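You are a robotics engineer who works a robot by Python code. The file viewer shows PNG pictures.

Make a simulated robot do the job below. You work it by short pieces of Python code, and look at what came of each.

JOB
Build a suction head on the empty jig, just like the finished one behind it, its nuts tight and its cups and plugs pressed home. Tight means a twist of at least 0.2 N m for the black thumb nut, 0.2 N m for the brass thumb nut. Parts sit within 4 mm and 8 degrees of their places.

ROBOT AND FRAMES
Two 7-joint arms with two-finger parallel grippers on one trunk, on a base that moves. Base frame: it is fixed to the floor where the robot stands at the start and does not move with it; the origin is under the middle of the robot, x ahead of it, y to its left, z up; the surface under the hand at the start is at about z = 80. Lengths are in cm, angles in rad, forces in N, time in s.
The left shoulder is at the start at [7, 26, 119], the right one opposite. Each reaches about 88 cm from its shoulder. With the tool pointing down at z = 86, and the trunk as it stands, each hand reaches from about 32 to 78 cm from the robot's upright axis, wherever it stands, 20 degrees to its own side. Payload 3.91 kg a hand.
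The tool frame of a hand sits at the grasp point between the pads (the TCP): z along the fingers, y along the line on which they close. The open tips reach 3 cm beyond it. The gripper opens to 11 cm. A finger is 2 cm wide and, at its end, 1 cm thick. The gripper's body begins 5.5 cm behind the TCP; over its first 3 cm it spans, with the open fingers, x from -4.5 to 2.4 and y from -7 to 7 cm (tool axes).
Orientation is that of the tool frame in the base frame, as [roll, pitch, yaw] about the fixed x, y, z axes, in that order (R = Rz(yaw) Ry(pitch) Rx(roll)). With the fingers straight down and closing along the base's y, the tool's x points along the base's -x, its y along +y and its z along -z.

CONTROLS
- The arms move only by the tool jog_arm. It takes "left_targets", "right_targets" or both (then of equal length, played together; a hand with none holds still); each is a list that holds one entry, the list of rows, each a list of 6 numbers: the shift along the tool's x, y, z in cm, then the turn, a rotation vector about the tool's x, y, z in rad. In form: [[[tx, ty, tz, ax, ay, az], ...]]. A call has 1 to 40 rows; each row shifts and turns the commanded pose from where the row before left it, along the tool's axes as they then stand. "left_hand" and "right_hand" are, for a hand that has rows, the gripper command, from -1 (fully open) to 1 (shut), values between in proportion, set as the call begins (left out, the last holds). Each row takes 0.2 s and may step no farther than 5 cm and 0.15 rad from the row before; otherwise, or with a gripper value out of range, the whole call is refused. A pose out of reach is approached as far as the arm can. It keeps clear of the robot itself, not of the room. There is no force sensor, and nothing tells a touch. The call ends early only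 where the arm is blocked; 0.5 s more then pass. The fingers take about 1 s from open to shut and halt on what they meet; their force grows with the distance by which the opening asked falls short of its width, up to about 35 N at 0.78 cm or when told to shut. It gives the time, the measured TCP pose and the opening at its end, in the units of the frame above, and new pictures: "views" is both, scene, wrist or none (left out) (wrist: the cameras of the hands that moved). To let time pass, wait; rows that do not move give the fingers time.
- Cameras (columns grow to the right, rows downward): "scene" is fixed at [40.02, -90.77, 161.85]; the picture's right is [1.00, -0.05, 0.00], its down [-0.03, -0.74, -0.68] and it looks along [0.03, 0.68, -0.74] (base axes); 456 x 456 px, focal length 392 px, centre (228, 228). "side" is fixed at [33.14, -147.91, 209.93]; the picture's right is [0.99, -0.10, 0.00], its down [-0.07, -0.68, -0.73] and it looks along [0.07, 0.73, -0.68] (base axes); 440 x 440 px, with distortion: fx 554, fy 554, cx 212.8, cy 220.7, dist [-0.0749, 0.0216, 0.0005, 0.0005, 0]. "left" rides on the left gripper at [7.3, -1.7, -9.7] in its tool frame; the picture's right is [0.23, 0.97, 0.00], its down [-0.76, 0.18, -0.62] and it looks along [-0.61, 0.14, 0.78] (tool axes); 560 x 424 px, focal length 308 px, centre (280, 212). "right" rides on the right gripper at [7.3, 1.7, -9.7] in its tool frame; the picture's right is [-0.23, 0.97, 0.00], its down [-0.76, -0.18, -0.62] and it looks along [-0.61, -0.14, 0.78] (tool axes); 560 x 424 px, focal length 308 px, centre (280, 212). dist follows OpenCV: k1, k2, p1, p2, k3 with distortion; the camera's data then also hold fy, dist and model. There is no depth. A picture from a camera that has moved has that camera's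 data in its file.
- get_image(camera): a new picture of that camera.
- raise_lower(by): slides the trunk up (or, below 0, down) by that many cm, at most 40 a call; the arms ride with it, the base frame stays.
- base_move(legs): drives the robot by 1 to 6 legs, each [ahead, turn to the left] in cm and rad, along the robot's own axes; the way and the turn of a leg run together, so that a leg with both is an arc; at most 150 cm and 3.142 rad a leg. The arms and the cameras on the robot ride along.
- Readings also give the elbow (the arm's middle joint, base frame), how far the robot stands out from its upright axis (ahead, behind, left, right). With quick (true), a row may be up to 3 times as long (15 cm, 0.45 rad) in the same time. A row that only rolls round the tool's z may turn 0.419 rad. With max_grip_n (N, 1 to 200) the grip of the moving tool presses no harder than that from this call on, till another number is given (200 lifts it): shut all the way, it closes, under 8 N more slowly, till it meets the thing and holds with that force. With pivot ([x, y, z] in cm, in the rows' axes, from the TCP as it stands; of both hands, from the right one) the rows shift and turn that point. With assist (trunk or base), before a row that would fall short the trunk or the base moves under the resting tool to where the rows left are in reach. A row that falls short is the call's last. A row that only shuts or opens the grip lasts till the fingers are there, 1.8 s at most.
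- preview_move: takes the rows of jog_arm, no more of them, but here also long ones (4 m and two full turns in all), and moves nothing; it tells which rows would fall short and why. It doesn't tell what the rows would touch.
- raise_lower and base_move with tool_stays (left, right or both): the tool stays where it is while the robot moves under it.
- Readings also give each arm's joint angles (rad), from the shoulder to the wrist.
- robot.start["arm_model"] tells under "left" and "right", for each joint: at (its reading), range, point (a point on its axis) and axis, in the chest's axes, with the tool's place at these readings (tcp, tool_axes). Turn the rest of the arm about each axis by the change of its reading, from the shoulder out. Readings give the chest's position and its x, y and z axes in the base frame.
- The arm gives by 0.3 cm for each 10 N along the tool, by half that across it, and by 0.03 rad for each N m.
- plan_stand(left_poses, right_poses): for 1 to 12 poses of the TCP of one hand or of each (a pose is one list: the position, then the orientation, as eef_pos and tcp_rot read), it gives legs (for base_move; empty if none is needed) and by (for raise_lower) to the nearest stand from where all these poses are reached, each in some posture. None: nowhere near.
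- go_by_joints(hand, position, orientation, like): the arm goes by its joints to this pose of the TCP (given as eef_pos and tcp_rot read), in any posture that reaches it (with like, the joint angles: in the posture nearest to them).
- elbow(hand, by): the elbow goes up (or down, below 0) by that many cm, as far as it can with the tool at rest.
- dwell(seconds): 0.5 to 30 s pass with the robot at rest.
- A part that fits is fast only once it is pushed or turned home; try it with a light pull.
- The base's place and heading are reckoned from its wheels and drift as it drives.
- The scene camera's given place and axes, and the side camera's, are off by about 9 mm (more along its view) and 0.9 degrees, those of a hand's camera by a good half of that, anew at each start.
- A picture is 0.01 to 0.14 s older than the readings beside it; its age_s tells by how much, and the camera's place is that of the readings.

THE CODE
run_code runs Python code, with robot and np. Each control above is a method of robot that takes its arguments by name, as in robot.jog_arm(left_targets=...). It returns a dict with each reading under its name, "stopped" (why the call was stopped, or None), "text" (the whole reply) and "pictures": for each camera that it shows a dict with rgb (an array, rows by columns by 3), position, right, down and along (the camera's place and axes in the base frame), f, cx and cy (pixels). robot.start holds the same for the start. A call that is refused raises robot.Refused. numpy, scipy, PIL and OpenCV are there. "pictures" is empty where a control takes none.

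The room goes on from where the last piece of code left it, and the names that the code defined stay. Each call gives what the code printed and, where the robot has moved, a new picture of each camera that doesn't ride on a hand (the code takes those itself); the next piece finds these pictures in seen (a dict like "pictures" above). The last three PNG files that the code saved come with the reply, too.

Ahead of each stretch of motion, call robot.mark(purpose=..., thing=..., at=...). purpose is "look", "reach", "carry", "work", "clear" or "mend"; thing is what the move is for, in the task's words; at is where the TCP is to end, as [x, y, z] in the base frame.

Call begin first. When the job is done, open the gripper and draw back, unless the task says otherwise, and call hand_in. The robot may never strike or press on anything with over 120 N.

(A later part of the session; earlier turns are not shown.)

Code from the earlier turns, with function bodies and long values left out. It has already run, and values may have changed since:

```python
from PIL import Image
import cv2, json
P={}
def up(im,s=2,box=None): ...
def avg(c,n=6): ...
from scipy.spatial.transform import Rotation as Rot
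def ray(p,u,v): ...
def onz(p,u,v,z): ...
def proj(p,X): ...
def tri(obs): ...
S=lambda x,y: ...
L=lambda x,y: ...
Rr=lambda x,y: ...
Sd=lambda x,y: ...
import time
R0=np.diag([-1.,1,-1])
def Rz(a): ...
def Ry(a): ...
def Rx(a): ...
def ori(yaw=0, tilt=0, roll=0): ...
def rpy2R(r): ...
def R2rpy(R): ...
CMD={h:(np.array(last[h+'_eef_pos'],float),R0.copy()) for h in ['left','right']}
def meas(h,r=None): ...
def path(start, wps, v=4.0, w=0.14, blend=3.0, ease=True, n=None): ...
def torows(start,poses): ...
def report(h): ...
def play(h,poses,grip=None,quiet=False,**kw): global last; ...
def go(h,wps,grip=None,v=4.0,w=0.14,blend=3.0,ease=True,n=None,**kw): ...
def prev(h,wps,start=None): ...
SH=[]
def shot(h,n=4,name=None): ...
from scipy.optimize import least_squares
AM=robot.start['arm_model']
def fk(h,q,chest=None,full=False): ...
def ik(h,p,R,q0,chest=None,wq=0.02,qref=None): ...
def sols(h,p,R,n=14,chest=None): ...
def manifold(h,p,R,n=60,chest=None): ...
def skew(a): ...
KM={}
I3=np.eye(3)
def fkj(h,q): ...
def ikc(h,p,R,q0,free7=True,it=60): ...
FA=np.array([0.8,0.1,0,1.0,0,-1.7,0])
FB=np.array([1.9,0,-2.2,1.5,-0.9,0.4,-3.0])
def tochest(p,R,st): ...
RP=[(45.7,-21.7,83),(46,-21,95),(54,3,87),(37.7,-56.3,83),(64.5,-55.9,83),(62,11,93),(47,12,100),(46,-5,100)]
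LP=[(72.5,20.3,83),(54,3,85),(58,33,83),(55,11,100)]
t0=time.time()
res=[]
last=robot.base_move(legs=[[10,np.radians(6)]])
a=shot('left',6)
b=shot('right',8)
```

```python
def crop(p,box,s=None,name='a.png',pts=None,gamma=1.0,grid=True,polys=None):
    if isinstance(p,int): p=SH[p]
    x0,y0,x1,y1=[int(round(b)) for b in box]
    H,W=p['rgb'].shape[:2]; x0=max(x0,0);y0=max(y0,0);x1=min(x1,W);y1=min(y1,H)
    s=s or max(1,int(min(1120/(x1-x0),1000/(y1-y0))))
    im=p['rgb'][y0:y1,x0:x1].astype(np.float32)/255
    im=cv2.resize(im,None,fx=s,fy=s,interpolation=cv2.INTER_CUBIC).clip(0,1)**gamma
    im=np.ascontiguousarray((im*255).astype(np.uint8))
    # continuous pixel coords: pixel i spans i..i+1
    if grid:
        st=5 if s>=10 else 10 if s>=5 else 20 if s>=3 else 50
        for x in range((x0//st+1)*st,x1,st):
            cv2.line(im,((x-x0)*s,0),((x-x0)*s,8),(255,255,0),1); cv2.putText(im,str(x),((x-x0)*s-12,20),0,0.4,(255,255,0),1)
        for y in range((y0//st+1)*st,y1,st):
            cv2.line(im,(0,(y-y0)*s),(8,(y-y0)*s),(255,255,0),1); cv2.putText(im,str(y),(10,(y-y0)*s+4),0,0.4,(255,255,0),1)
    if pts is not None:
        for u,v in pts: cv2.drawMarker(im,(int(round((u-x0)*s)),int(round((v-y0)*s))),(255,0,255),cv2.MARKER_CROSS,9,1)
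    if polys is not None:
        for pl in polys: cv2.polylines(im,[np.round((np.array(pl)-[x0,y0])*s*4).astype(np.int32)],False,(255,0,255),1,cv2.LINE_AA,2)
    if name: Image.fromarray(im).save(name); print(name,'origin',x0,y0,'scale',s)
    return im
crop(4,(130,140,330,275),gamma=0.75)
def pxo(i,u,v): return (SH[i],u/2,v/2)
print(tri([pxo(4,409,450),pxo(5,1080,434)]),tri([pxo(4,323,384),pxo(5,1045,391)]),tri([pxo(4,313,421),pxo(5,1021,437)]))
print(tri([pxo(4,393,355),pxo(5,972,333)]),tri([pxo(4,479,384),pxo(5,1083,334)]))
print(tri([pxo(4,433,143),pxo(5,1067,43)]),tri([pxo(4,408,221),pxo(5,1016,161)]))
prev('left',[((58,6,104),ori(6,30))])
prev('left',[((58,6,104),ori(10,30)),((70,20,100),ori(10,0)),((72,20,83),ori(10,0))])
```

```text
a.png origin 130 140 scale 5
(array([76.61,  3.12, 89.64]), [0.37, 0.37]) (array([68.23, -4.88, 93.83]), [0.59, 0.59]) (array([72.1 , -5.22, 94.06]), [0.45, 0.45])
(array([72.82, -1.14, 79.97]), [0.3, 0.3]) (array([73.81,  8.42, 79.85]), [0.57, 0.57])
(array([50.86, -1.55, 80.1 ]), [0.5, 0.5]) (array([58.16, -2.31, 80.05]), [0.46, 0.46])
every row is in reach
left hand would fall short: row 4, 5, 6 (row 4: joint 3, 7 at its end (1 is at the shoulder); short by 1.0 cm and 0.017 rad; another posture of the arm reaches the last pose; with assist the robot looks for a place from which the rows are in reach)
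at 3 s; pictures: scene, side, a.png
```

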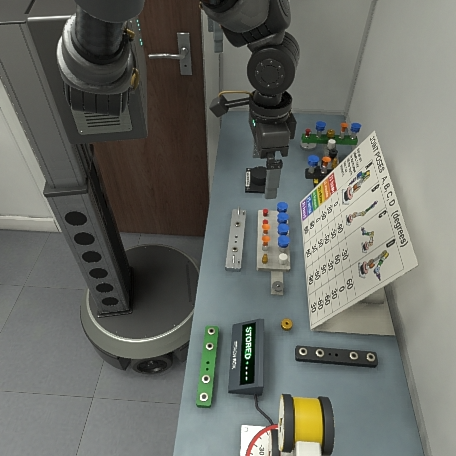

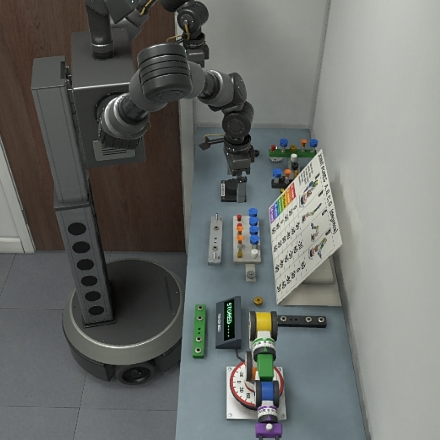

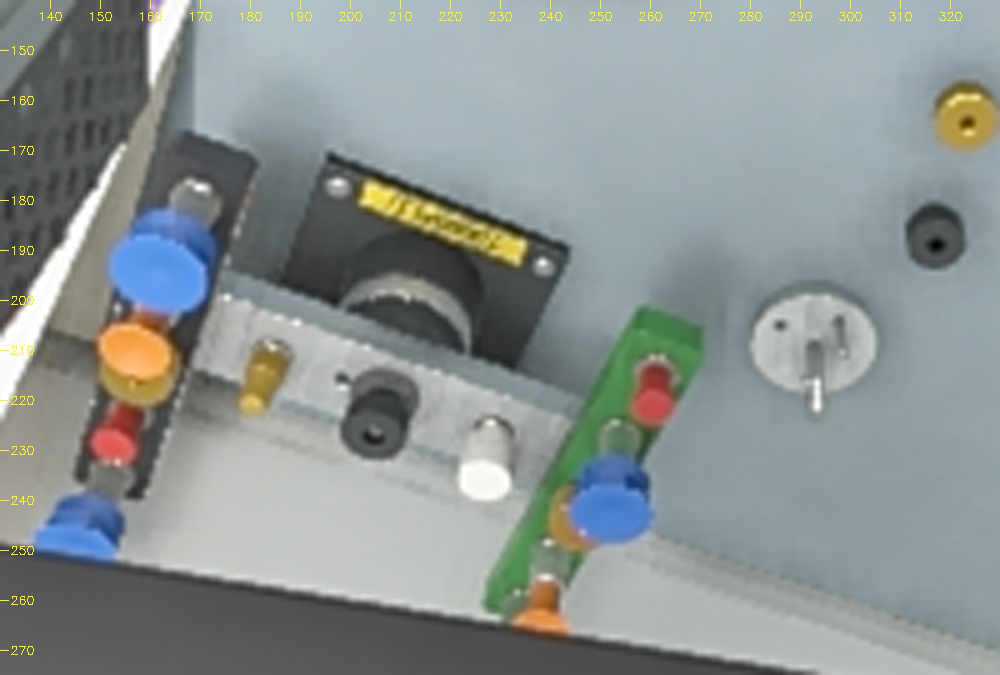

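```python
robot.mark(purpose='look',thing='the finished suction head and the empty jig, on the way to the flange',at=[56,5,100])
go('left',[((56,5,100),ori(8,12))])
a=shot('left',6)
crop(a,(0,0,560,300),2,gamma=0.8)
```

```text
left pos [56.16  5.23 99.89] err [ 0.16  0.23 -0.11] rot err(deg) [0.29 0.18 0.29] gap 11.02 q [ 1.84 -0.09 -2.    1.83 -1.14 -0.04 -2.78] t 5.9 chestz 128.01
shot 6 left
a.png origin 0 0 scale 2
at 6 s; pictures: scene, side, a.png
```

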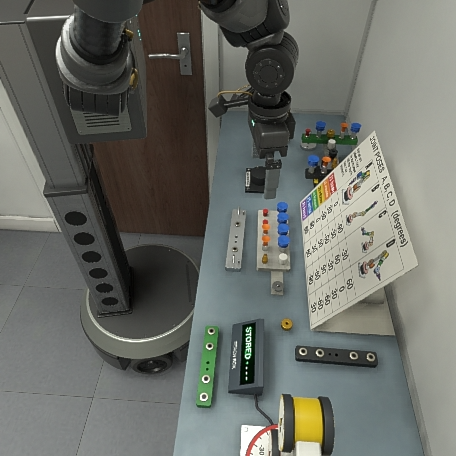

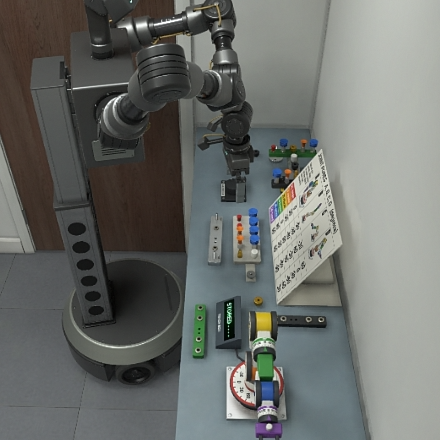

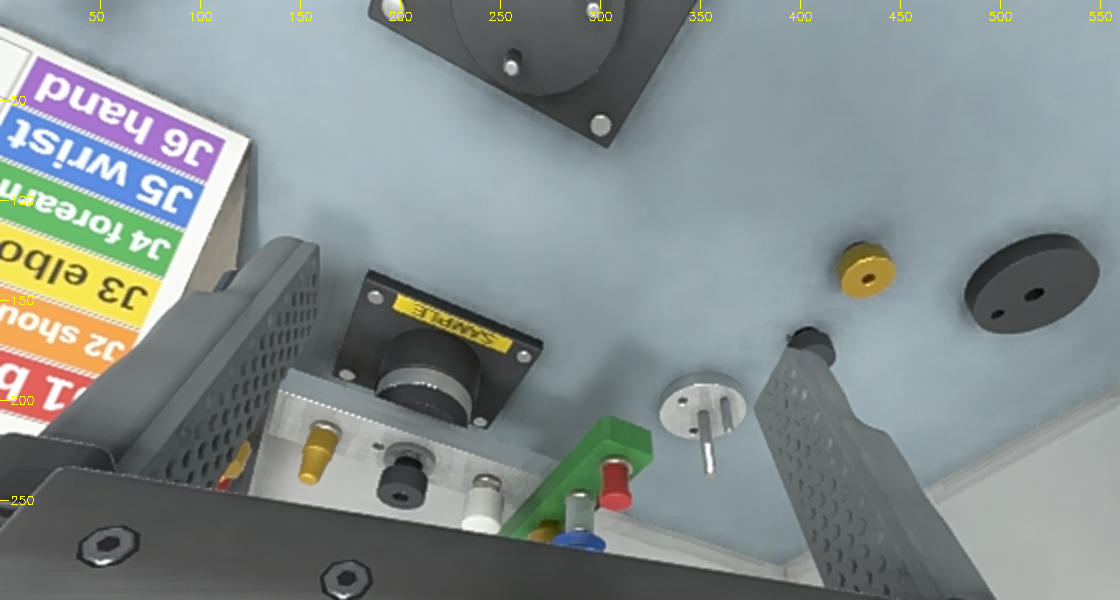

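```python
def camR(p): return np.array([p['right'],p['down'],p['along']]).T
for i,p in enumerate(SH):
    if 'tcp' in p:
        t,R=p['tcp']; print(i,p['cam'],np.round(R.T@(p['position']-t),3).tolist(),np.round(Rot.from_matrix(R.T@camR(p)).as_rotvec(),4).tolist())
print(last['text'])
print(SH[6]['position'].tolist(),SH[6]['right'].tolist(),last['left_eef_pos'],last['left_tcp_rot'],last['left_joint angles'])
print(fk('left',np.array(last['left_joint angles']),chest=(0,0,0))[0]@np.array(last['chest axes'])+last['chest position'])
crop(6,(130,130,330,275),gamma=0.7)
crop(6,(320,170,390,245),name='b.png')
crop(6,(180,0,350,80),name='c.png',gamma=0.7)
```

```text
2 left [7.289, -1.68, -9.799] [-0.5673, -0.4488, 1.2859]
3 right [7.151, 1.82, -9.871] [-0.4784, -0.6017, 1.7239]
4 left [7.136, -1.786, -9.727] [-0.5685, -0.4486, 1.287]
5 right [7.292, 1.746, -9.82] [-0.4806, -0.602, 1.7214]
6 left [7.271, -1.833, -9.681] [-0.5676, -0.4517, 1.2873]
time_s: 5.9
left_eef_pos: [56.16, 5.23, 99.89]
left_tcp_rot: [3.136, 0.207, -2.998]
left_finger_gap: 11.02
left_joint angles: [1.843, -0.091, -2.004, 1.829, -1.141, -0.044, -2.782]
left_elbow: [50.91, 24.99, 136.8]
right_eef_pos: [49.4, -34.35, 116.97]
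right_tcp_rot: [-3.14, 0.001, -3.033]
right_finger_gap: 10.99
right_joint angles: [-0.246, 2.449, 0.197, 2.374, -0.815, 0.449, 2.761]
right_elbow: [32.16, -46.86, 155.84]
left joints allow a turn about the tool's z of: [0.175, -5.76]
trunk travel left (down, up): [-79.0, 15.0]
robot x, y, heading: [9.73, 0.6, 0.11]
stands out: [50.4, 28.4, 32.3, 57.7]
chest position: [9.83, 0.56, 128.01]
chest axes: [[0.994, 0.1095, -0.0002], [-0.1095, 0.994, 0.0004], [0.0002, -0.0003, 1.0]]
[47.42, 2.06, 107.86] [-0.3601, 0.932, -0.0421] [56.16, 5.23, 99.89] [3.136, 0.207, -2.998] [1.843, -0.091, -2.004, 1.829, -1.141, -0.044, -2.782]
[56.2   5.14 99.91]
a.png origin 130 130 scale 5
b.png origin 320 170 scale 13
c.png origin 180 0 scale 6
at 6 s; pictures: a.png, b.png, c.png
```

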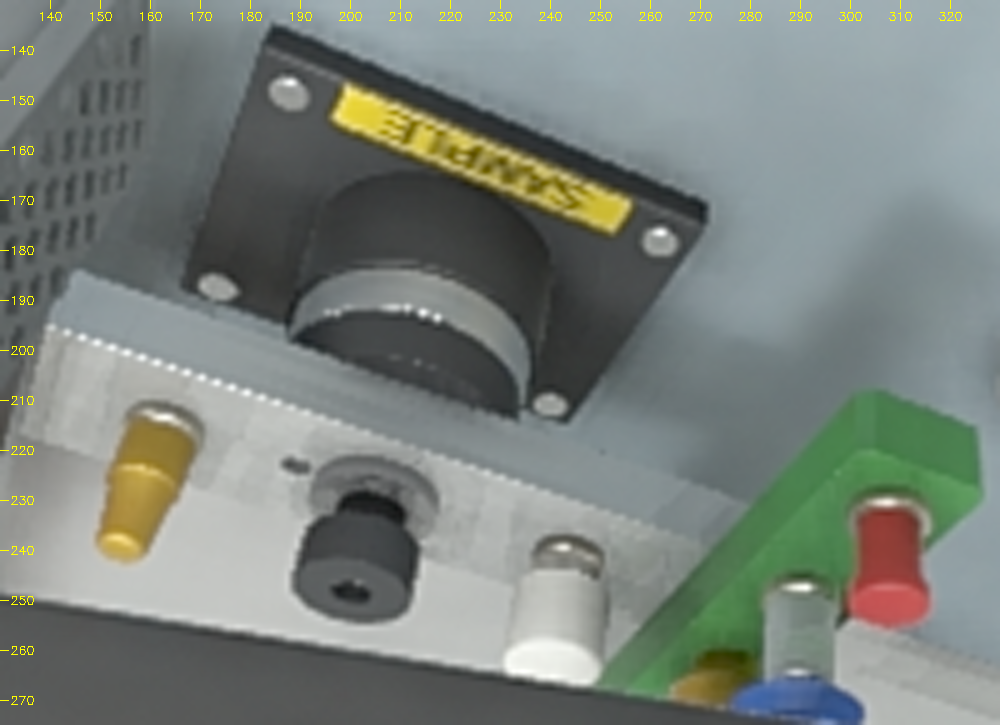

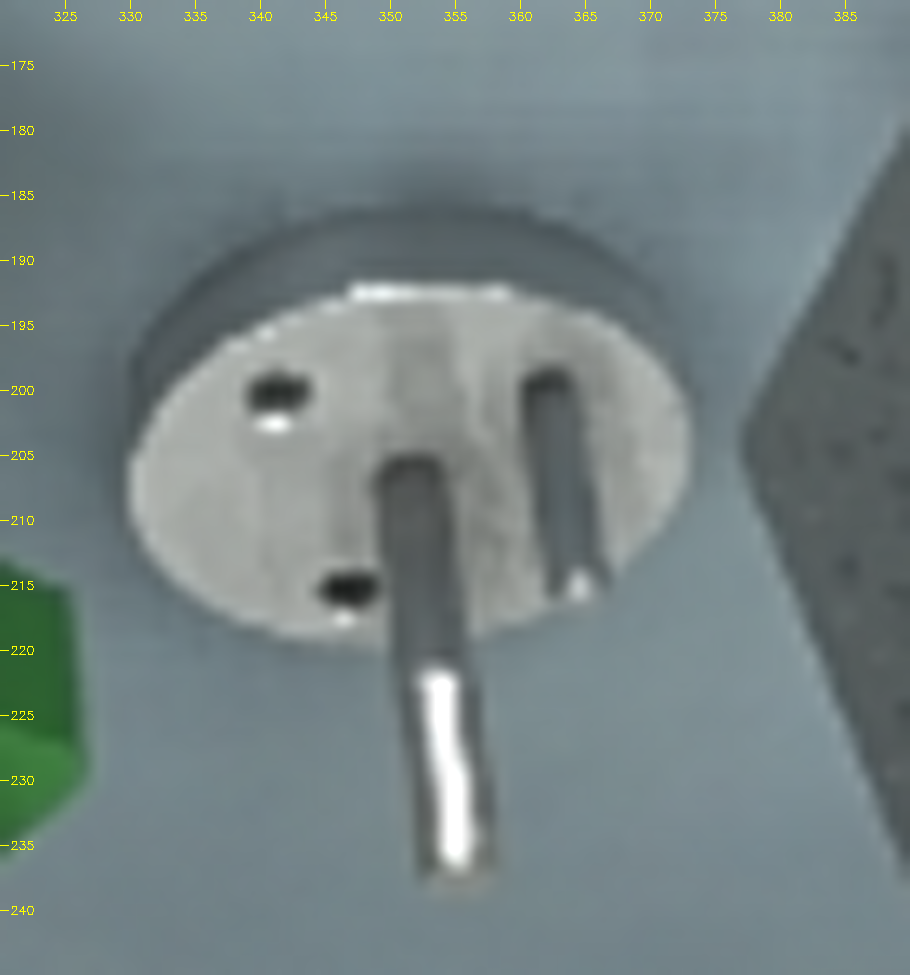

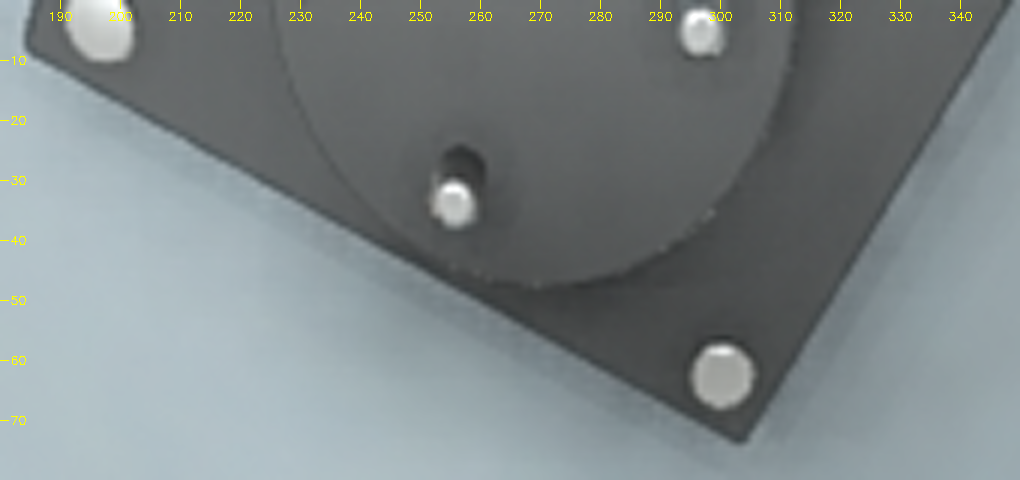

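```python
r=robot.get_image(camera='right'); p=r['pictures']['right']
print(r.keys())
print(p['position'].tolist(),SH[5]['position'].tolist())
print(camR(p).round(4).tolist()); print(camR(SH[5]).round(4).tolist())
print(np.abs(p['rgb'].astype(float).mean()-SH[5]['rgb'].mean()))
for i in [2,4,6]: print(SH[i]['position'],SH[i]['cmd'][0])
```

```text
dict_keys(['stopped', 'text', 'taken', 'pictures'])
[42.01, -33.32, 126.61] [41.87, -33.37, 126.7]
[[0.1187, 0.7764, 0.6191], [0.9929, -0.0936, -0.0731], [0.0013, 0.6233, -0.7819]]
[[0.1179, 0.7752, 0.6207], [0.993, -0.0919, -0.0738], [-0.0001, 0.625, -0.7807]]
4.996504380053906
[ 24.36   0.82 126.32] [ 31.65   2.49 116.52]
[ 33.82   3.89 135.3 ] [ 40.72   6.43 125.57]
[ 47.42   2.06 107.86] [ 56.   5. 100.]
at 6 s; pictures: none, as the robot has not moved
```

```python
crop(4,(190,55,400,230),gamma=0.8,name='a.png')
crop(2,(205,140,400,285),gamma=0.8,name='b.png')
crop(6,(385,105,560,190),gamma=0.7,name='c.png')
```

```text
a.png origin 190 55 scale 5
b.png origin 205 140 scale 5
c.png origin 385 105 scale 6
at 6 s; pictures: a.png, b.png, c.png
```

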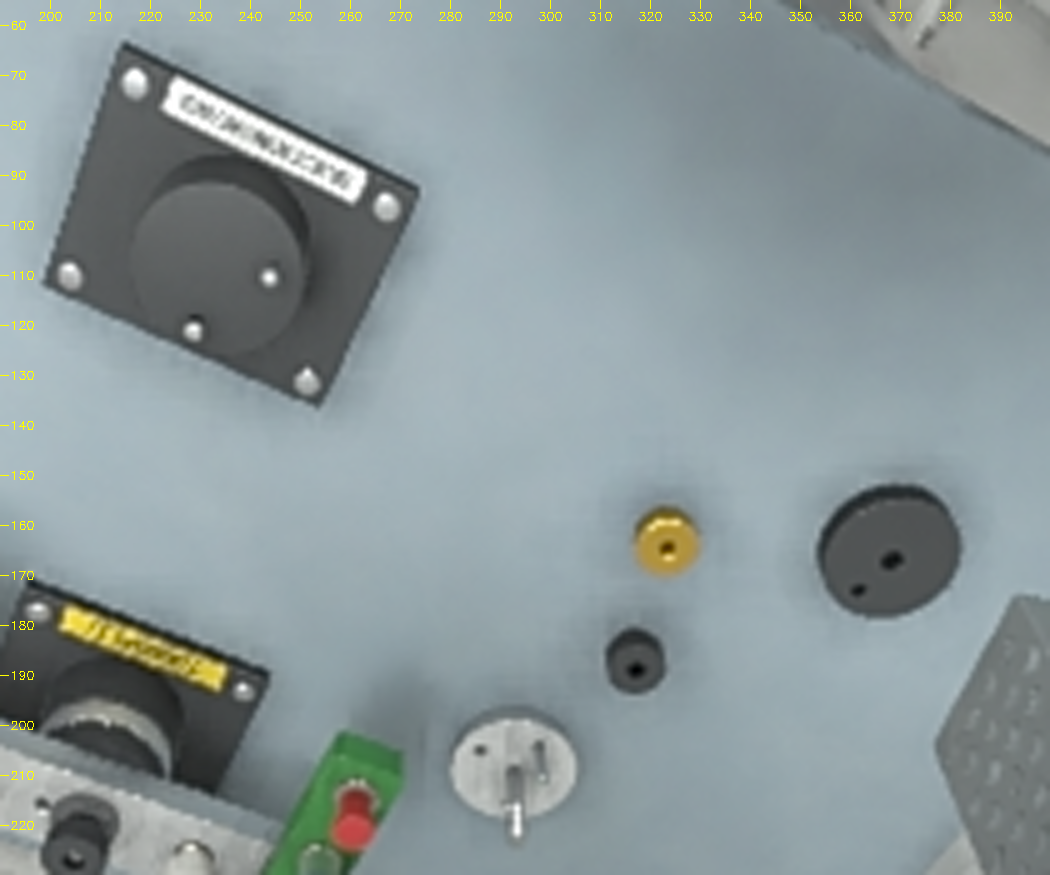

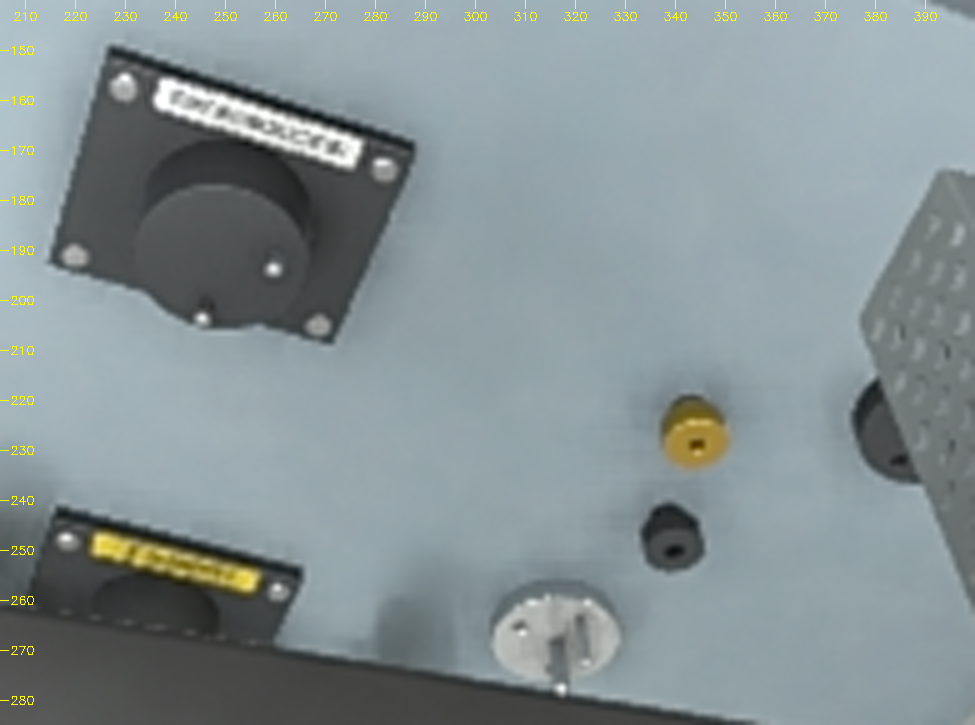

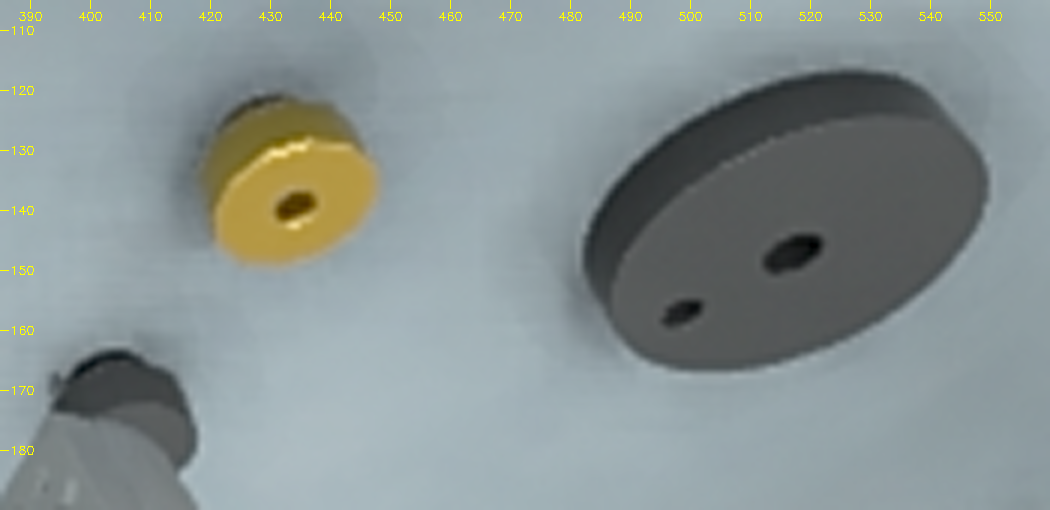

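```python
OBS={}
def add(i,org,s,**kw):
    for k,(x,y) in kw.items(): OBS[(i,k)]=(org[0]+x/s,org[1]+y/s)
add(4,(190,55),5,J1=(134,82),J2=(386,206),J3=(69,276),J4=(307,381),P1=(193,331),P2=(269,277),S1=(37,610),S2=(243,690),BN=(667,547),KN=(636,669),D0=(892,560),D1=(858,590),FH1=(480,750),FT=(515,835),SK=(74,858),SH_=(42,804))
add(2,(205,140),5,J1=(124,86),J2=(384,168),J3=(75,256),J4=(318,326),P1=(203,318),P2=(273,269),S1=(66,539),S2=(277,589),BN=(697,444),KN=(674,550),D1=(899,460),FH1=(520,627))
add(6,(385,105),6,BN=(295,206),D0=(793,253),D1=(682,312))
add(6,(130,130),5,S1=(289,92),S2=(660,241),SK=(349,592),SH_=(295,466))
add(6,(180,0),6,J4=(723,376),P1=(454,203),P2=(701,31))
add(6,(320,170),13,FH1=(277,398),FT=(456,872))
def rv(R): return cv2.Rodrigues(np.ascontiguousarray(R))[0].ravel()
def rm(v): return cv2.Rodrigues(np.array(v,float))[0]
def orth(R):
    u,s,vt=np.linalg.svd(R); return u@vt
def nominal(h):
    ps=[p for p in SH if p['cam']==h]
    t=np.array([7.3,-1.7 if h=='left' else 1.7,-9.7])
    tm=np.mean([p['tcp'][1].T@(p['position']-p['tcp'][0]) for p in ps],0)
    t=np.clip(tm,t-0.05,t+0.05)
    return t,orth(np.mean([p['tcp'][1].T@camR(p) for p in ps],0))
CAL={}; PT={}; PRI={}; POSE={}
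PRE=[2,3]   # shots from before the drive
def readpose(p,N):
    t,R=p['tcp']; Rc=orth(camR(p))@N[1].T; Rm=orth(R+Rc); tc=p['position']-Rm@N[0]
    return (t+tc)/2,Rm
def BA(verbose=True,spx=0.3,extra=None):
    cnt={}
    for (i,k) in OBS: cnt[k]=cnt.get(k,0)+1
    names=sorted(k for k in cnt if cnt[k]>=2 or k in PRI)
    obs=[(i,k,uv) for (i,k),uv in OBS.items() if k in names]
    hs=sorted({i for i,k,uv in obs if 'tcp' in SH[i]})
    N={h:nominal(h) for h in ['left','right']}
    RP_={i:readpose(SH[i],N[SH[i]['cam']]) for i in hs}
    off={'left':0,'right':6,'scene':12,'side':18}; n0=27
    si={i:n0+6*j for j,i in enumerate(hs)}; n1=n0+6*len(hs)
    pi={k:n1+3*j for j,k in enumerate(names)}
    x0=np.zeros(n1+3*len(names))
    for k in names:
        oo=[(SH[i],*uv) for i,kk,uv in obs if kk==k]
        x0[pi[k]:pi[k]+3]=PT[k] if k in PT else (tri(oo)[0] if len(oo)>1 else onz(*oo[0],PRI[k][0]))
    by={}
    for i,k,uv in obs: by.setdefault(i,[]).append((pi[k],uv,k))
    def cams(x,i):
        p=SH[i];c=p['cam'];d=x[off[c]:off[c]+6]
        if i in si:
            t,R=RP_[i];e=x[si[i]:si[i]+6];t=t+e[:3];R=rm(e[3:])@R
            if i in PRE:
                G=rm([0,0,x[26]]);t=G@t+[x[24],x[25],0];R=G@R
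            return t+R@(N[c][0]+d[:3]),R@N[c][1]@rm(d[3:]),t,R
        return p['position']+d[:3],orth(camR(p))@rm(d[3:]),None,None
    def res(x,only=False):
        r=[]
        for i,l in by.items():
            t,R,_,_=cams(x,i);q=dict(SH[i]);q.update(position=t,right=R[:,0],down=R[:,1],along=R[:,2])
            X=np.array([x[j:j+3] for j,uv,k in l]); r.append(((proj(q,X)-np.array([uv for j,uv,k in l]))/spx).ravel())
        if only: return r
        r.append(x[:12]/np.tile([.3,.3,.3,.006,.006,.006],2)); r.append(x[12:24]/np.tile([.8,.8,.8,.012,.012,.012],2)); r.append(x[24:27]/[.4,.4,.006])
        r.append(x[n0:n1]/np.tile([.055,.055,.055,.0009,.0009,.0009],len(hs)))
        r.append(np.array([(x[pi[k]+2]-PRI[k][0])/PRI[k][1] for k in PRI if k in pi]))
        if extra: r.append(np.array(extra(lambda k:x[pi[k]:pi[k]+3],{h:(N[h][0]+x[off[h]:off[h]+3],N[h][1]@rm(x[off[h]+3:off[h]+6])) for h in N})))
        return np.concatenate(r)
    s=least_squares(res,x0,loss='soft_l1',f_scale=2.0,x_scale='jac',max_nfev=40); x=s.x
    sd=np.sqrt(np.diag(np.linalg.pinv(s.jac.T@s.jac)))
    for h in N: CAL[h]=(N[h][0]+x[off[h]:off[h]+3],N[h][1]@rm(x[off[h]+3:off[h]+6])); CAL['N'+h]=N[h]
    for c in ['scene','side']: CAL[c]=x[off[c]:off[c]+6].copy()
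    for i in hs: POSE[i]=cams(x,i)[2:]
    for k in names: PT[k]=x[pi[k]:pi[k]+3].copy()
    for c in off: print(c,'dpos',x[off[c]:off[c]+3],'+-',sd[off[c]:off[c]+3],'drot',np.degrees(x[off[c]+3:off[c]+6]),'+-',np.degrees(sd[off[c]+3:off[c]+6]))
    print('odo',x[24:26],np.degrees(x[26]))
    rr=res(x,True); print('rms px',np.sqrt(np.mean(np.concatenate(rr)**2))*spx)
    for (i,l),r in zip(by.items(),rr):
        for (j,uv,k),e in zip(l,r.reshape(-1,2)*spx):
            if np.abs(e).max()>0.7: print(' big',i,k,e)
    if verbose:
        for k in names:
            if verbose is True or k in verbose: print(k,PT[k],'+-',sd[pi[k]:pi[k]+3])
def tcpof(i):
    p=SH[i]; return POSE[i] if i in POSE else readpose(p,CAL['N'+p['cam']])
def cam(i,pose=None):
    p=dict(SH[i]); c=p['cam']
    if 'tcp' in p:
        t,R=pose or tcpof(i); pos=t+R@CAL[c][0]; Q=R@CAL[c][1]
    else:
        pos=p['position']+CAL[c][:3]; Q=orth(camR(p))@rm(CAL[c][3:])
    p.update(position=pos,right=Q[:,0],down=Q[:,1],along=Q[:,2]); return p
BA()
```

```text
left dpos [ 0.    0.02 -0.14] +- [0.3 0.3 0.3] drot [-0.37  0.22 -0.19] +- [0.18 0.16 0.33]
right dpos [-0.  0. -0.] +- [0.3 0.3 0.3] drot [ 0. -0.  0.] +- [0.34 0.34 0.34]
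scene dpos [-0.  0. -0.] +- [0.8 0.8 0.8] drot [ 0. -0.  0.] +- [0.69 0.69 0.69]
side dpos [-0.  0.  0.] +- [0.8 0.8 0.8] drot [-0.  0. -0.] +- [0.69 0.69 0.69]
odo [-0.08 -0.06] 0.36201458789540253
rms px 0.1095106805427439
BN [59.96 22.49 82.21] +- [0.34 0.34 0.38]
D0 [57.77 31.53 81.47] +- [0.35 0.35 0.4 ]
D1 [59.46 30.94 81.48] +- [0.34 0.34 0.39]
FH1 [72.57 19.32 81.35] +- [0.37 0.35 0.41]
FT [72.63 20.74 86.58] +- [0.36 0.35 0.38]
J1 [50.39 -1.19 81.18] +- [0.37 0.34 0.52]
J2 [51.43  7.93 81.13] +- [0.37 0.34 0.5 ]
J3 [57.55 -1.95 81.28] +- [0.39 0.33 0.51]
J4 [58.51  7.17 81.33] +- [0.34 0.33 0.43]
KN [65.78 23.77 82.11] +- [0.42 0.36 0.5 ]
P1 [56.41  2.79 84.89] +- [0.33 0.32 0.42]
P2 [53.69  4.72 85.1 ] +- [0.33 0.32 0.4 ]
S1 [72.04 -0.51 81.17] +- [0.44 0.33 0.49]
S2 [73.1   8.62 81.12] +- [0.42 0.33 0.46]
SH_ [76.32  1.84 87.96] +- [0.39 0.33 0.37]
SK [75.9   3.59 90.99] +- [0.36 0.33 0.34]
at 6 s; pictures: none, as the robot has not moved
```

```python
a=crop(6,(110,105,185,180),s=7,name=None); b=crop(6,(365,160,440,235),s=7,name=None)
c=crop(4,(110,105,185,180),s=7,name=None); d=crop(4,(365,160,440,235),s=7,name=None)
Image.fromarray(np.vstack([np.hstack([a,b]),np.hstack([c,d])])).save('a.png')
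a=crop(3,(120,175,195,250),s=7,name=None); b=crop(3,(375,125,450,200),s=7,name=None)
c=crop(5,(120,175,195,250),s=7,name=None); d=crop(5,(375,125,450,200),s=7,name=None)
Image.fromarray(np.vstack([np.hstack([a,b]),np.hstack([c,d])])).save('b.png')
def tcam(h):
    t,Q=CAL[h]; return dict(position=t,right=Q[:,0],down=Q[:,1],along=Q[:,2],f=307.7,cx=280.,cy=212.)
for h in ['left','right']: print(h,proj(tcam(h),[[1,-5.51,3],[-1,-5.51,3],[1,5.51,3],[-1,5.51,3]]))
```

```text
left [[160.79 118.45]
 [160.95 158.44]
 [395.02 169.66]
 [377.43 201.75]]
right [[161.96 172.46]
 [179.61 204.76]
 [397.68 122.43]
 [397.42 162.39]]
at 6 s; pictures: a.png, b.png
```

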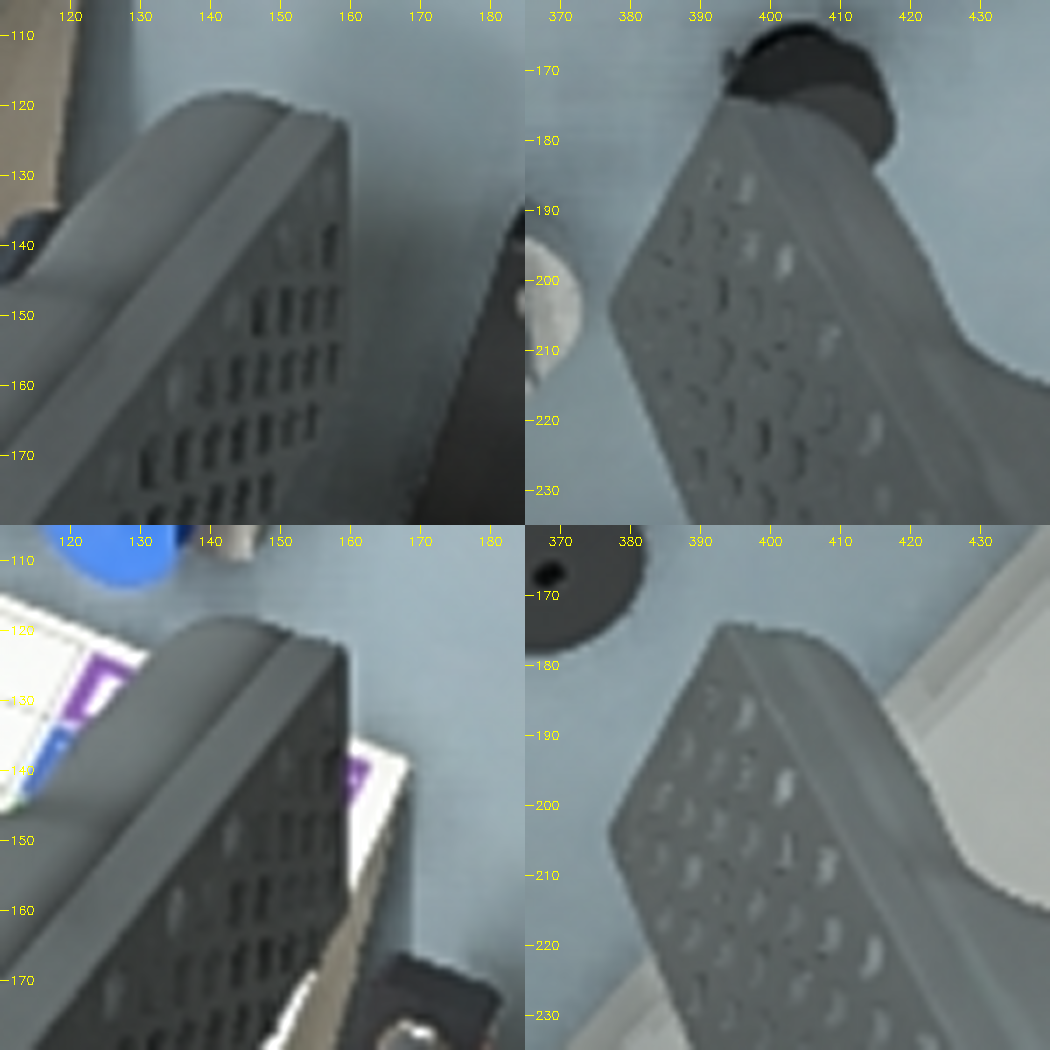

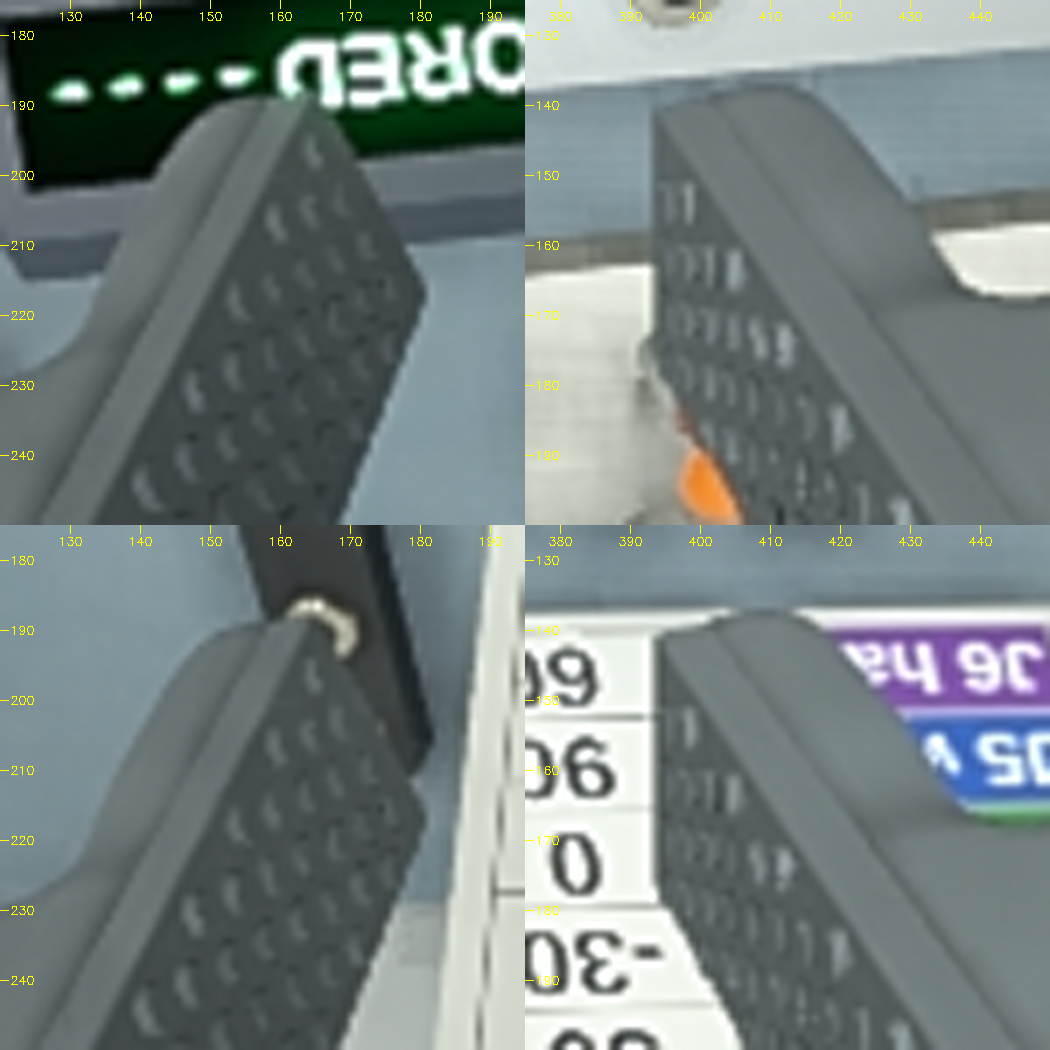

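```python
TIP={'left':(11.02,np.array([(159.9,122.0),(160.1,159.5),(393.2,173.6),(376.7,203.8)])),'right':(10.99,np.array([(164.0,188.0),(181.2,217.2),(393.2,140.7),(393.4,177.5)]))}
def tipres(M,h,w,zt=3.0):
    g,uv=TIP[h]; t,Q=M[h]; c=dict(position=t,right=Q[:,0],down=Q[:,1],along=Q[:,2],f=307.7,cx=280.,cy=212.)
    return (proj(c,[[w,-g/2,zt],[-w,-g/2,zt],[w,g/2,zt],[-w,g/2,zt]])-uv).ravel()
def tipx(M,h):
    a=tipres(M,h,0.94);b=(tipres(M,h,0.95)-a)/0.01; dw=-(a@b)/(b@b)
    return (a+b*dw)/0.6,0.94+dw
def EX(pt,M): return np.r_[tipx(M,'left')[0],tipx(M,'right')[0]]
BA(extra=EX)
print(tipx(CAL,'left'),tipx(CAL,'right'))
```

```text
left dpos [ 0.11  0.05 -0.08] +- [0.04 0.05 0.04] drot [-0.33  0.23 -0.4 ] +- [0.15 0.15 0.14]
right dpos [0.69 0.21 0.14] +- [0.08 0.09 0.06] drot [ 0.13 -0.01  0.02] +- [0.34 0.32 0.15]
scene dpos [0. 0. 0.] +- [0.8 0.8 0.8] drot [ 0.  0. -0.] +- [0.69 0.69 0.69]
side dpos [ 0.  0. -0.] +- [0.8 0.8 0.8] drot [ 0.  0. -0.] +- [0.69 0.69 0.69]
odo [-0.07 -0.12] 0.35387207777832624
rms px 0.10806072316120315
BN [59.82 22.49 82.05] +- [0.13 0.14 0.19]
D0 [57.61 31.54 81.27] +- [0.13 0.17 0.2 ]
D1 [59.31 30.95 81.29] +- [0.14 0.16 0.18]
FH1 [72.47 19.35 81.19] +- [0.23 0.16 0.25]
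FT [72.52 20.79 86.43] +- [0.22 0.16 0.21]
J1 [50.31 -1.25 81.1 ] +- [0.18 0.09 0.39]
J2 [51.33  7.88 81.02] +- [0.18 0.11 0.37]
J3 [57.48 -1.98 81.18] +- [0.23 0.1  0.39]
J4 [58.42  7.15 81.22] +- [0.15 0.1  0.28]
KN [65.65 23.79 81.96] +- [0.29 0.2  0.38]
P1 [56.32  2.77 84.8 ] +- [0.14 0.08 0.27]
P2 [53.59  4.69 85.01] +- [0.11 0.08 0.23]
S1 [71.99 -0.5  81.07] +- [0.34 0.11 0.38]
S2 [73.03  8.64 80.99] +- [0.31 0.12 0.34]
SH_ [76.26  1.88 87.86] +- [0.28 0.1  0.22]
SK [75.83  3.64 90.89] +- [0.24 0.09 0.18]
(array([ 0.07,  0.09, -0.12,  0.16,  0.14, -0.05, -0.08, -0.27]), np.float64(0.9455437550929386)) (array([ 0.4 , -0.44, -0.48,  0.47,  0.08,  0.1 , -0.02, -0.25]), np.float64(0.9733420143797967))
at 6 s; pictures: none, as the robot has not moved
```

```python
def circ(c,r,n=48,R=np.eye(3)):
    a=np.linspace(0,2*np.pi,n+1); return np.array(c,float)+np.c_[r*np.cos(a),r*np.sin(a),0*a]@R.T
def px(org,s,x,y): return org[0]+x/s,org[1]+y/s
c6=cam(6);c4=cam(4);c2=cam(2)
def fitcirc(c,uvs,z):
    X=np.array([onz(c,u,v,z)[:2] for u,v in uvs]); A=np.c_[2*X,np.ones(len(X))]; s=np.linalg.lstsq(A,(X**2).sum(1),rcond=None)[0]
    r=np.sqrt(s[2]+s[0]**2+s[1]**2); return np.array([s[0],s[1],z]),r,np.abs(np.linalg.norm(X-s[:2],axis=1)-r).max()
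o=(320,170)
for z in [80.9,81.1]:
    C,r,e=fitcirc(c6,[px(o,13,*q) for q in [(128,485),(200,375),(400,291),(560,305),(693,435),(620,565),(330,645),(200,600)]],z); print('flange',C,r,e)
    for n,q in dict(h1=(277,402),h2=(348,596),dowel=(545,392),stud=(411,478)).items():
        X=onz(c6,*px(o,13,*q),z); d=X-C; print(' ',n,X,'r %.2f ang %.1f'%(np.hypot(*d[:2]),np.degrees(np.arctan2(d[1],d[0]))))
print('flange bottom',[fitcirc(c6,[px(o,13,*q) for q in [(134,370),(200,282),(300,230),(450,205),(560,228),(650,285)]],z) for z in (80,80.2)])
for z in [84,84.3]:
    C,r,e=fitcirc(c6,[px((180,0),6,*q) for q in [(275,10),(310,140),(400,240),(540,287),(700,230),(775,120),(793,10)]],z); print('boss',C,r,e)
    print(' pin base',onz(c6,*px((180,0),6,461,168),z))
    C,r,e=fitcirc(c4,[px((190,55),5,*q) for q in [(129,265),(160,202),(225,182),(290,215),(305,275),(270,335),(230,352)]],z); print('boss4',C,r,e)
    C,r,e=fitcirc(c2,[px((205,140),5,*q) for q in [(135,250),(170,198),(235,185),(295,215),(306,265),(270,316),(215,328),(150,295)]],z); print('boss2',C,r,e)
print('green corner top',tri([(c6,*px((130,130),5,868,450)),(c4,*px((190,55),5,345,762))]),tri([(c6,*px((130,130),5,982,488)),(c4,*px((190,55),5,402,782))]))
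print('green corner bot',tri([(c6,*px((130,130),5,868,390)),(c4,*px((190,55),5,342,731))]))
print('red top',tri([(c6,*px((130,130),5,889,602)),(c4,*px((190,55),5,353,832))]))
print('white top',tri([(c6,*px((130,130),5,552,660)),(c4,*px((130,140),5,484,481))]))
print('barb top',tri([(c6,*px((130,130),5,121,547)),(c4,*px((130,140),5,252,405))]))
print('blue', onz(c4,*px((130,140),5,611,512),93.8))
d=PT['J2']-PT['J1']; print('jig yaw',np.degrees(np.arctan2(d[1],d[0]))-90, (PT['J1']+PT['J2']+PT['J3']+PT['J4'])/4)
```

```text
flange [73.24 21.36 80.9 ] 2.8069639039733447 0.062215068174833466
  h1 [72.78 19.56 80.9 ] r 1.86 ang -104.2
  h2 [75.17 21.81 80.9 ] r 1.98 ang 13.3
  dowel [71.55 21.89 80.9 ] r 1.77 ang 162.4
  stud [73.24 21.39 80.9 ] r 0.03 ang 92.5
flange [73.04 21.22 81.1 ] 2.786207559539044 0.061755013316431295
  h1 [72.59 19.43 81.1 ] r 1.84 ang -104.2
  h2 [74.96 21.67 81.1 ] r 1.97 ang 13.3
  dowel [71.37 21.75 81.1 ] r 1.75 ang 162.4
  stud [73.04 21.25 81.1 ] r 0.03 ang 92.5
flange bottom [(array([73.02, 21.24, 80.  ]), np.float64(2.7961410829978957), np.float64(0.020189775077343874)), (array([72.84, 21.1 , 80.2 ]), np.float64(2.776130629727845), np.float64(0.020045287893479813))]
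boss [54.46  3.01 84.  ] 2.9229502775882574 0.03937781563802556
 pin base [56.24  2.75 84.  ]
boss4 [54.25  3.03 84.  ] 2.9250585715374395 0.14968701406229368
boss2 [54.29  3.01 84.  ] 2.9275568750340546 0.12315600326382414
boss [54.37  3.   84.3 ] 2.886332235309214 0.038884499508097026
 pin base [56.13  2.74 84.3 ]
boss4 [54.13  3.03 84.3 ] 2.907988728563094 0.14881348152879825
boss2 [54.08  2.99 84.3 ] 2.906821912709391 0.1222837281222513
green corner top (array([69.31, 12.49, 88.85]), [0.01, 0.01]) (array([69.06, 14.81, 89.3 ]), [0.08, 0.08])
green corner bot (array([68.48, 12.09, 88.07]), [0.01, 0.01])
red top (array([70.09, 13.25, 91.8 ]), [0.02, 0.02])
white top (array([77.08,  8.33, 90.65]), [0.01, 0.01])
barb top (array([75.78, -0.91, 91.13]), [0.02, 0.02])
blue [73.96 12.91 93.8 ]
jig yaw -6.372578658402205 [54.38  2.95 81.13]
at 6 s; pictures: none, as the robot has not moved
```

```python
def stand(): return (9.72,0.58,6.29,last['chest position'][2])
def qs(h,p,R,q0=None):
    q,m=ikc(h,*tochest(p,R,stand()),FB if q0 is None else q0); return q,round(m,2)
for p in [(73,21.2,83.2),(73,21.2,98),(54.35,3,87),(54.35,3,95),(57.6,31.5,83),(65.6,23.8,84),(55.3,11.5,92)]:
    print(p,qs('left',p,ori(0)))
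r=prev('left',[((66,20,104),ori(120)),((72,22,102),ori(200)),((73,21.2,100),ori(250)),((73,21.2,83.2),ori(250)),((73,21.2,98),ori(250)),((54.35,3,98),ori(349)),((54.35,3,87),ori(349))])
im=up(seen['scene']['rgb'],6,(200,60,320,210)); Image.fromarray(im).save('a.png')
im=up(seen['side']['rgb'],7,(180,80,280,190)); Image.fromarray(im).save('b.png')
```

```text
(73, 21.2, 83.2) (array([ 1.38, -0.09, -2.26,  0.54, -1.01,  0.44, -4.  ]), np.float64(0.3))
(73, 21.2, 98) (array([ 1.72,  0.04, -2.21,  0.98, -1.1 ,  0.47, -3.82]), np.float64(0.35))
(54.35, 3, 87) (array([ 1.53, -0.14, -2.07,  1.53, -1.07, -0.02, -3.15]), np.float64(0.26))
(54.35, 3, 95) (array([ 1.74, -0.13, -2.06,  1.67, -1.05,  0.12, -3.03]), np.float64(0.27))
(57.6, 31.5, 83) (array([ 1.46,  0.51, -2.1 ,  1.59, -0.99, -0.11, -3.75]), np.float64(0.46))
(65.6, 23.8, 84) (array([ 1.47,  0.22, -2.12,  1.22, -1.  ,  0.09, -3.76]), np.float64(0.45))
(55.3, 11.5, 92) (array([ 1.68,  0.07, -2.11,  1.76, -1.03,  0.02, -3.16]), np.float64(0.44))
every row is in reach
at 6 s; pictures: scene, side, a.png, b.png
```

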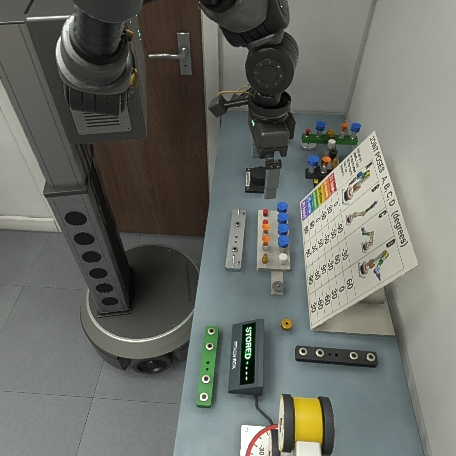

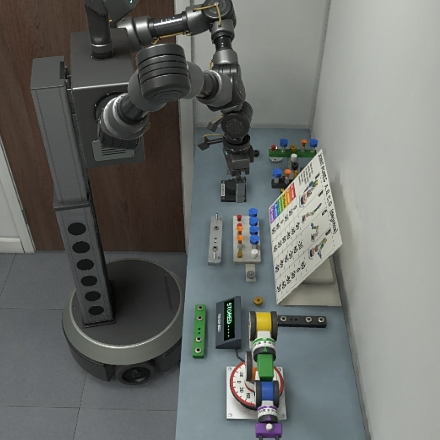

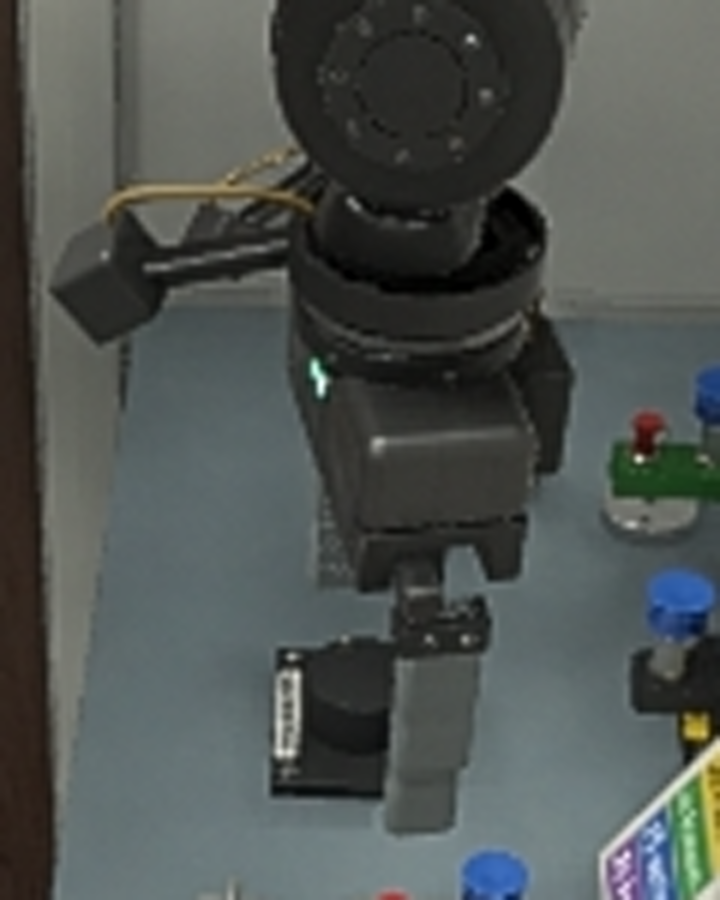

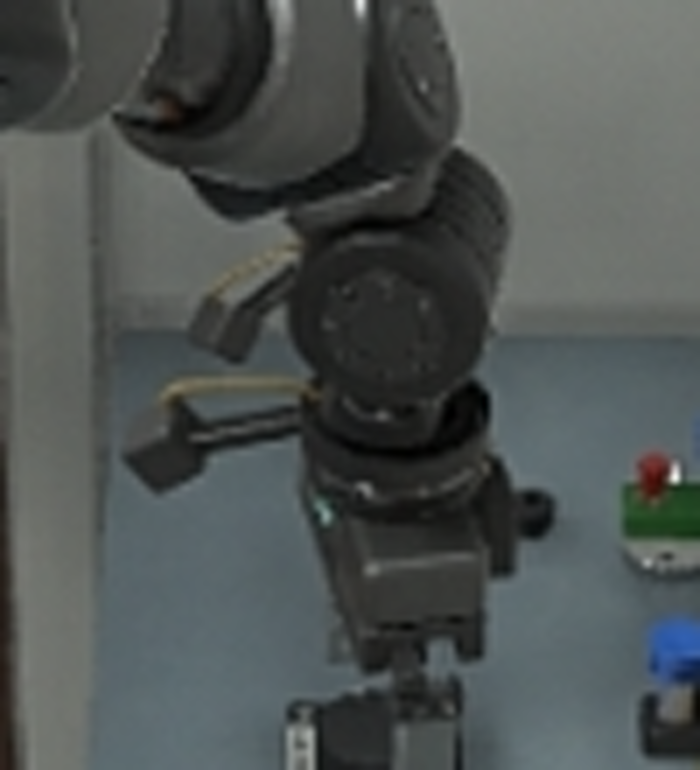

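```python
def gcmd(gap): return float(np.clip(1-gap/5.5,-1,1))
robot.mark(purpose='reach',thing='the flange with its stud',at=[73,21.2,83.2])
go('left',[((63,16,102),ori(100,4)),((70,21,101),ori(185)),((73,21.5,95),ori(246))],grip=gcmd(7.6),w=0.148)
a=shot('left',6)
crop(a,(0,0,560,300),2,gamma=0.8)
```

```text
left pos [73.17 21.46 94.8 ] err [ 0.17 -0.04 -0.2 ] rot err(deg) [-0.17  0.04  0.41] gap 7.59 q [ 1.57  0.05 -1.94  0.81 -1.29  0.26  0.27] t 12.2 chestz 128.06
shot 7 left
a.png origin 0 0 scale 2
at 12 s; pictures: scene, side, a.png
```

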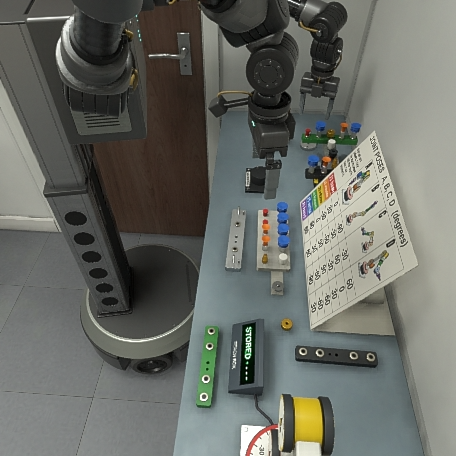

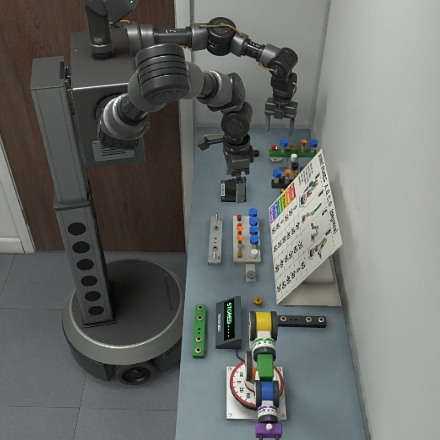

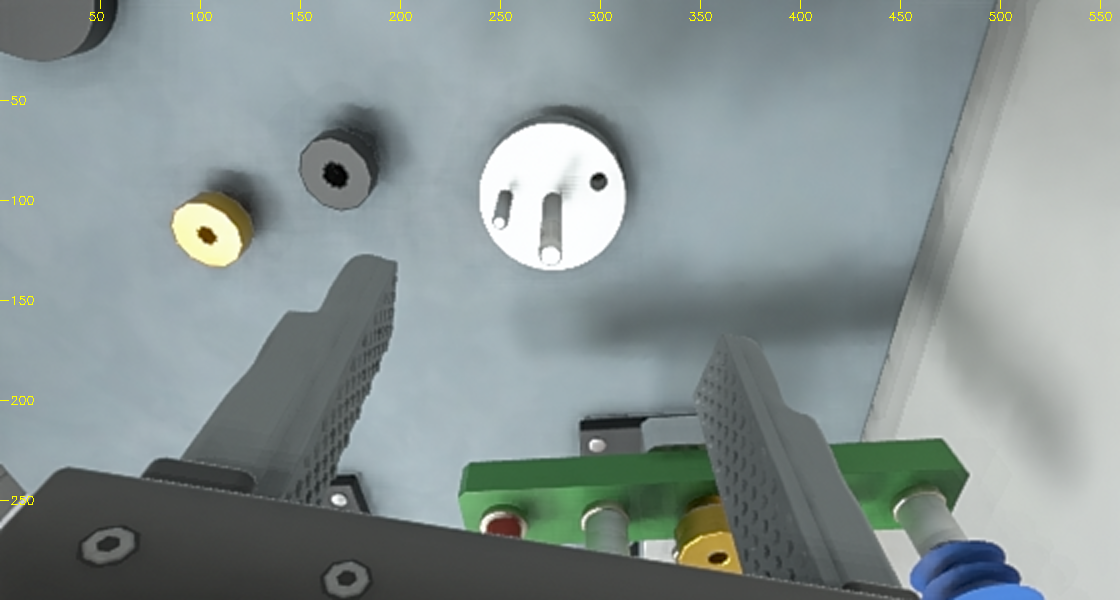

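```python
crop(7,(225,45,325,145),name='a.png',gamma=1.3)
crop(7,(75,50,205,145),name='b.png')
crop(7,(150,195,380,300),name='c.png',pts=proj(cam(7),[PT['S2'],PT['J4']]))
```

```text
a.png origin 225 45 scale 10
b.png origin 75 50 scale 8
c.png origin 150 195 scale 4
at 12 s; pictures: a.png, b.png, c.png
```

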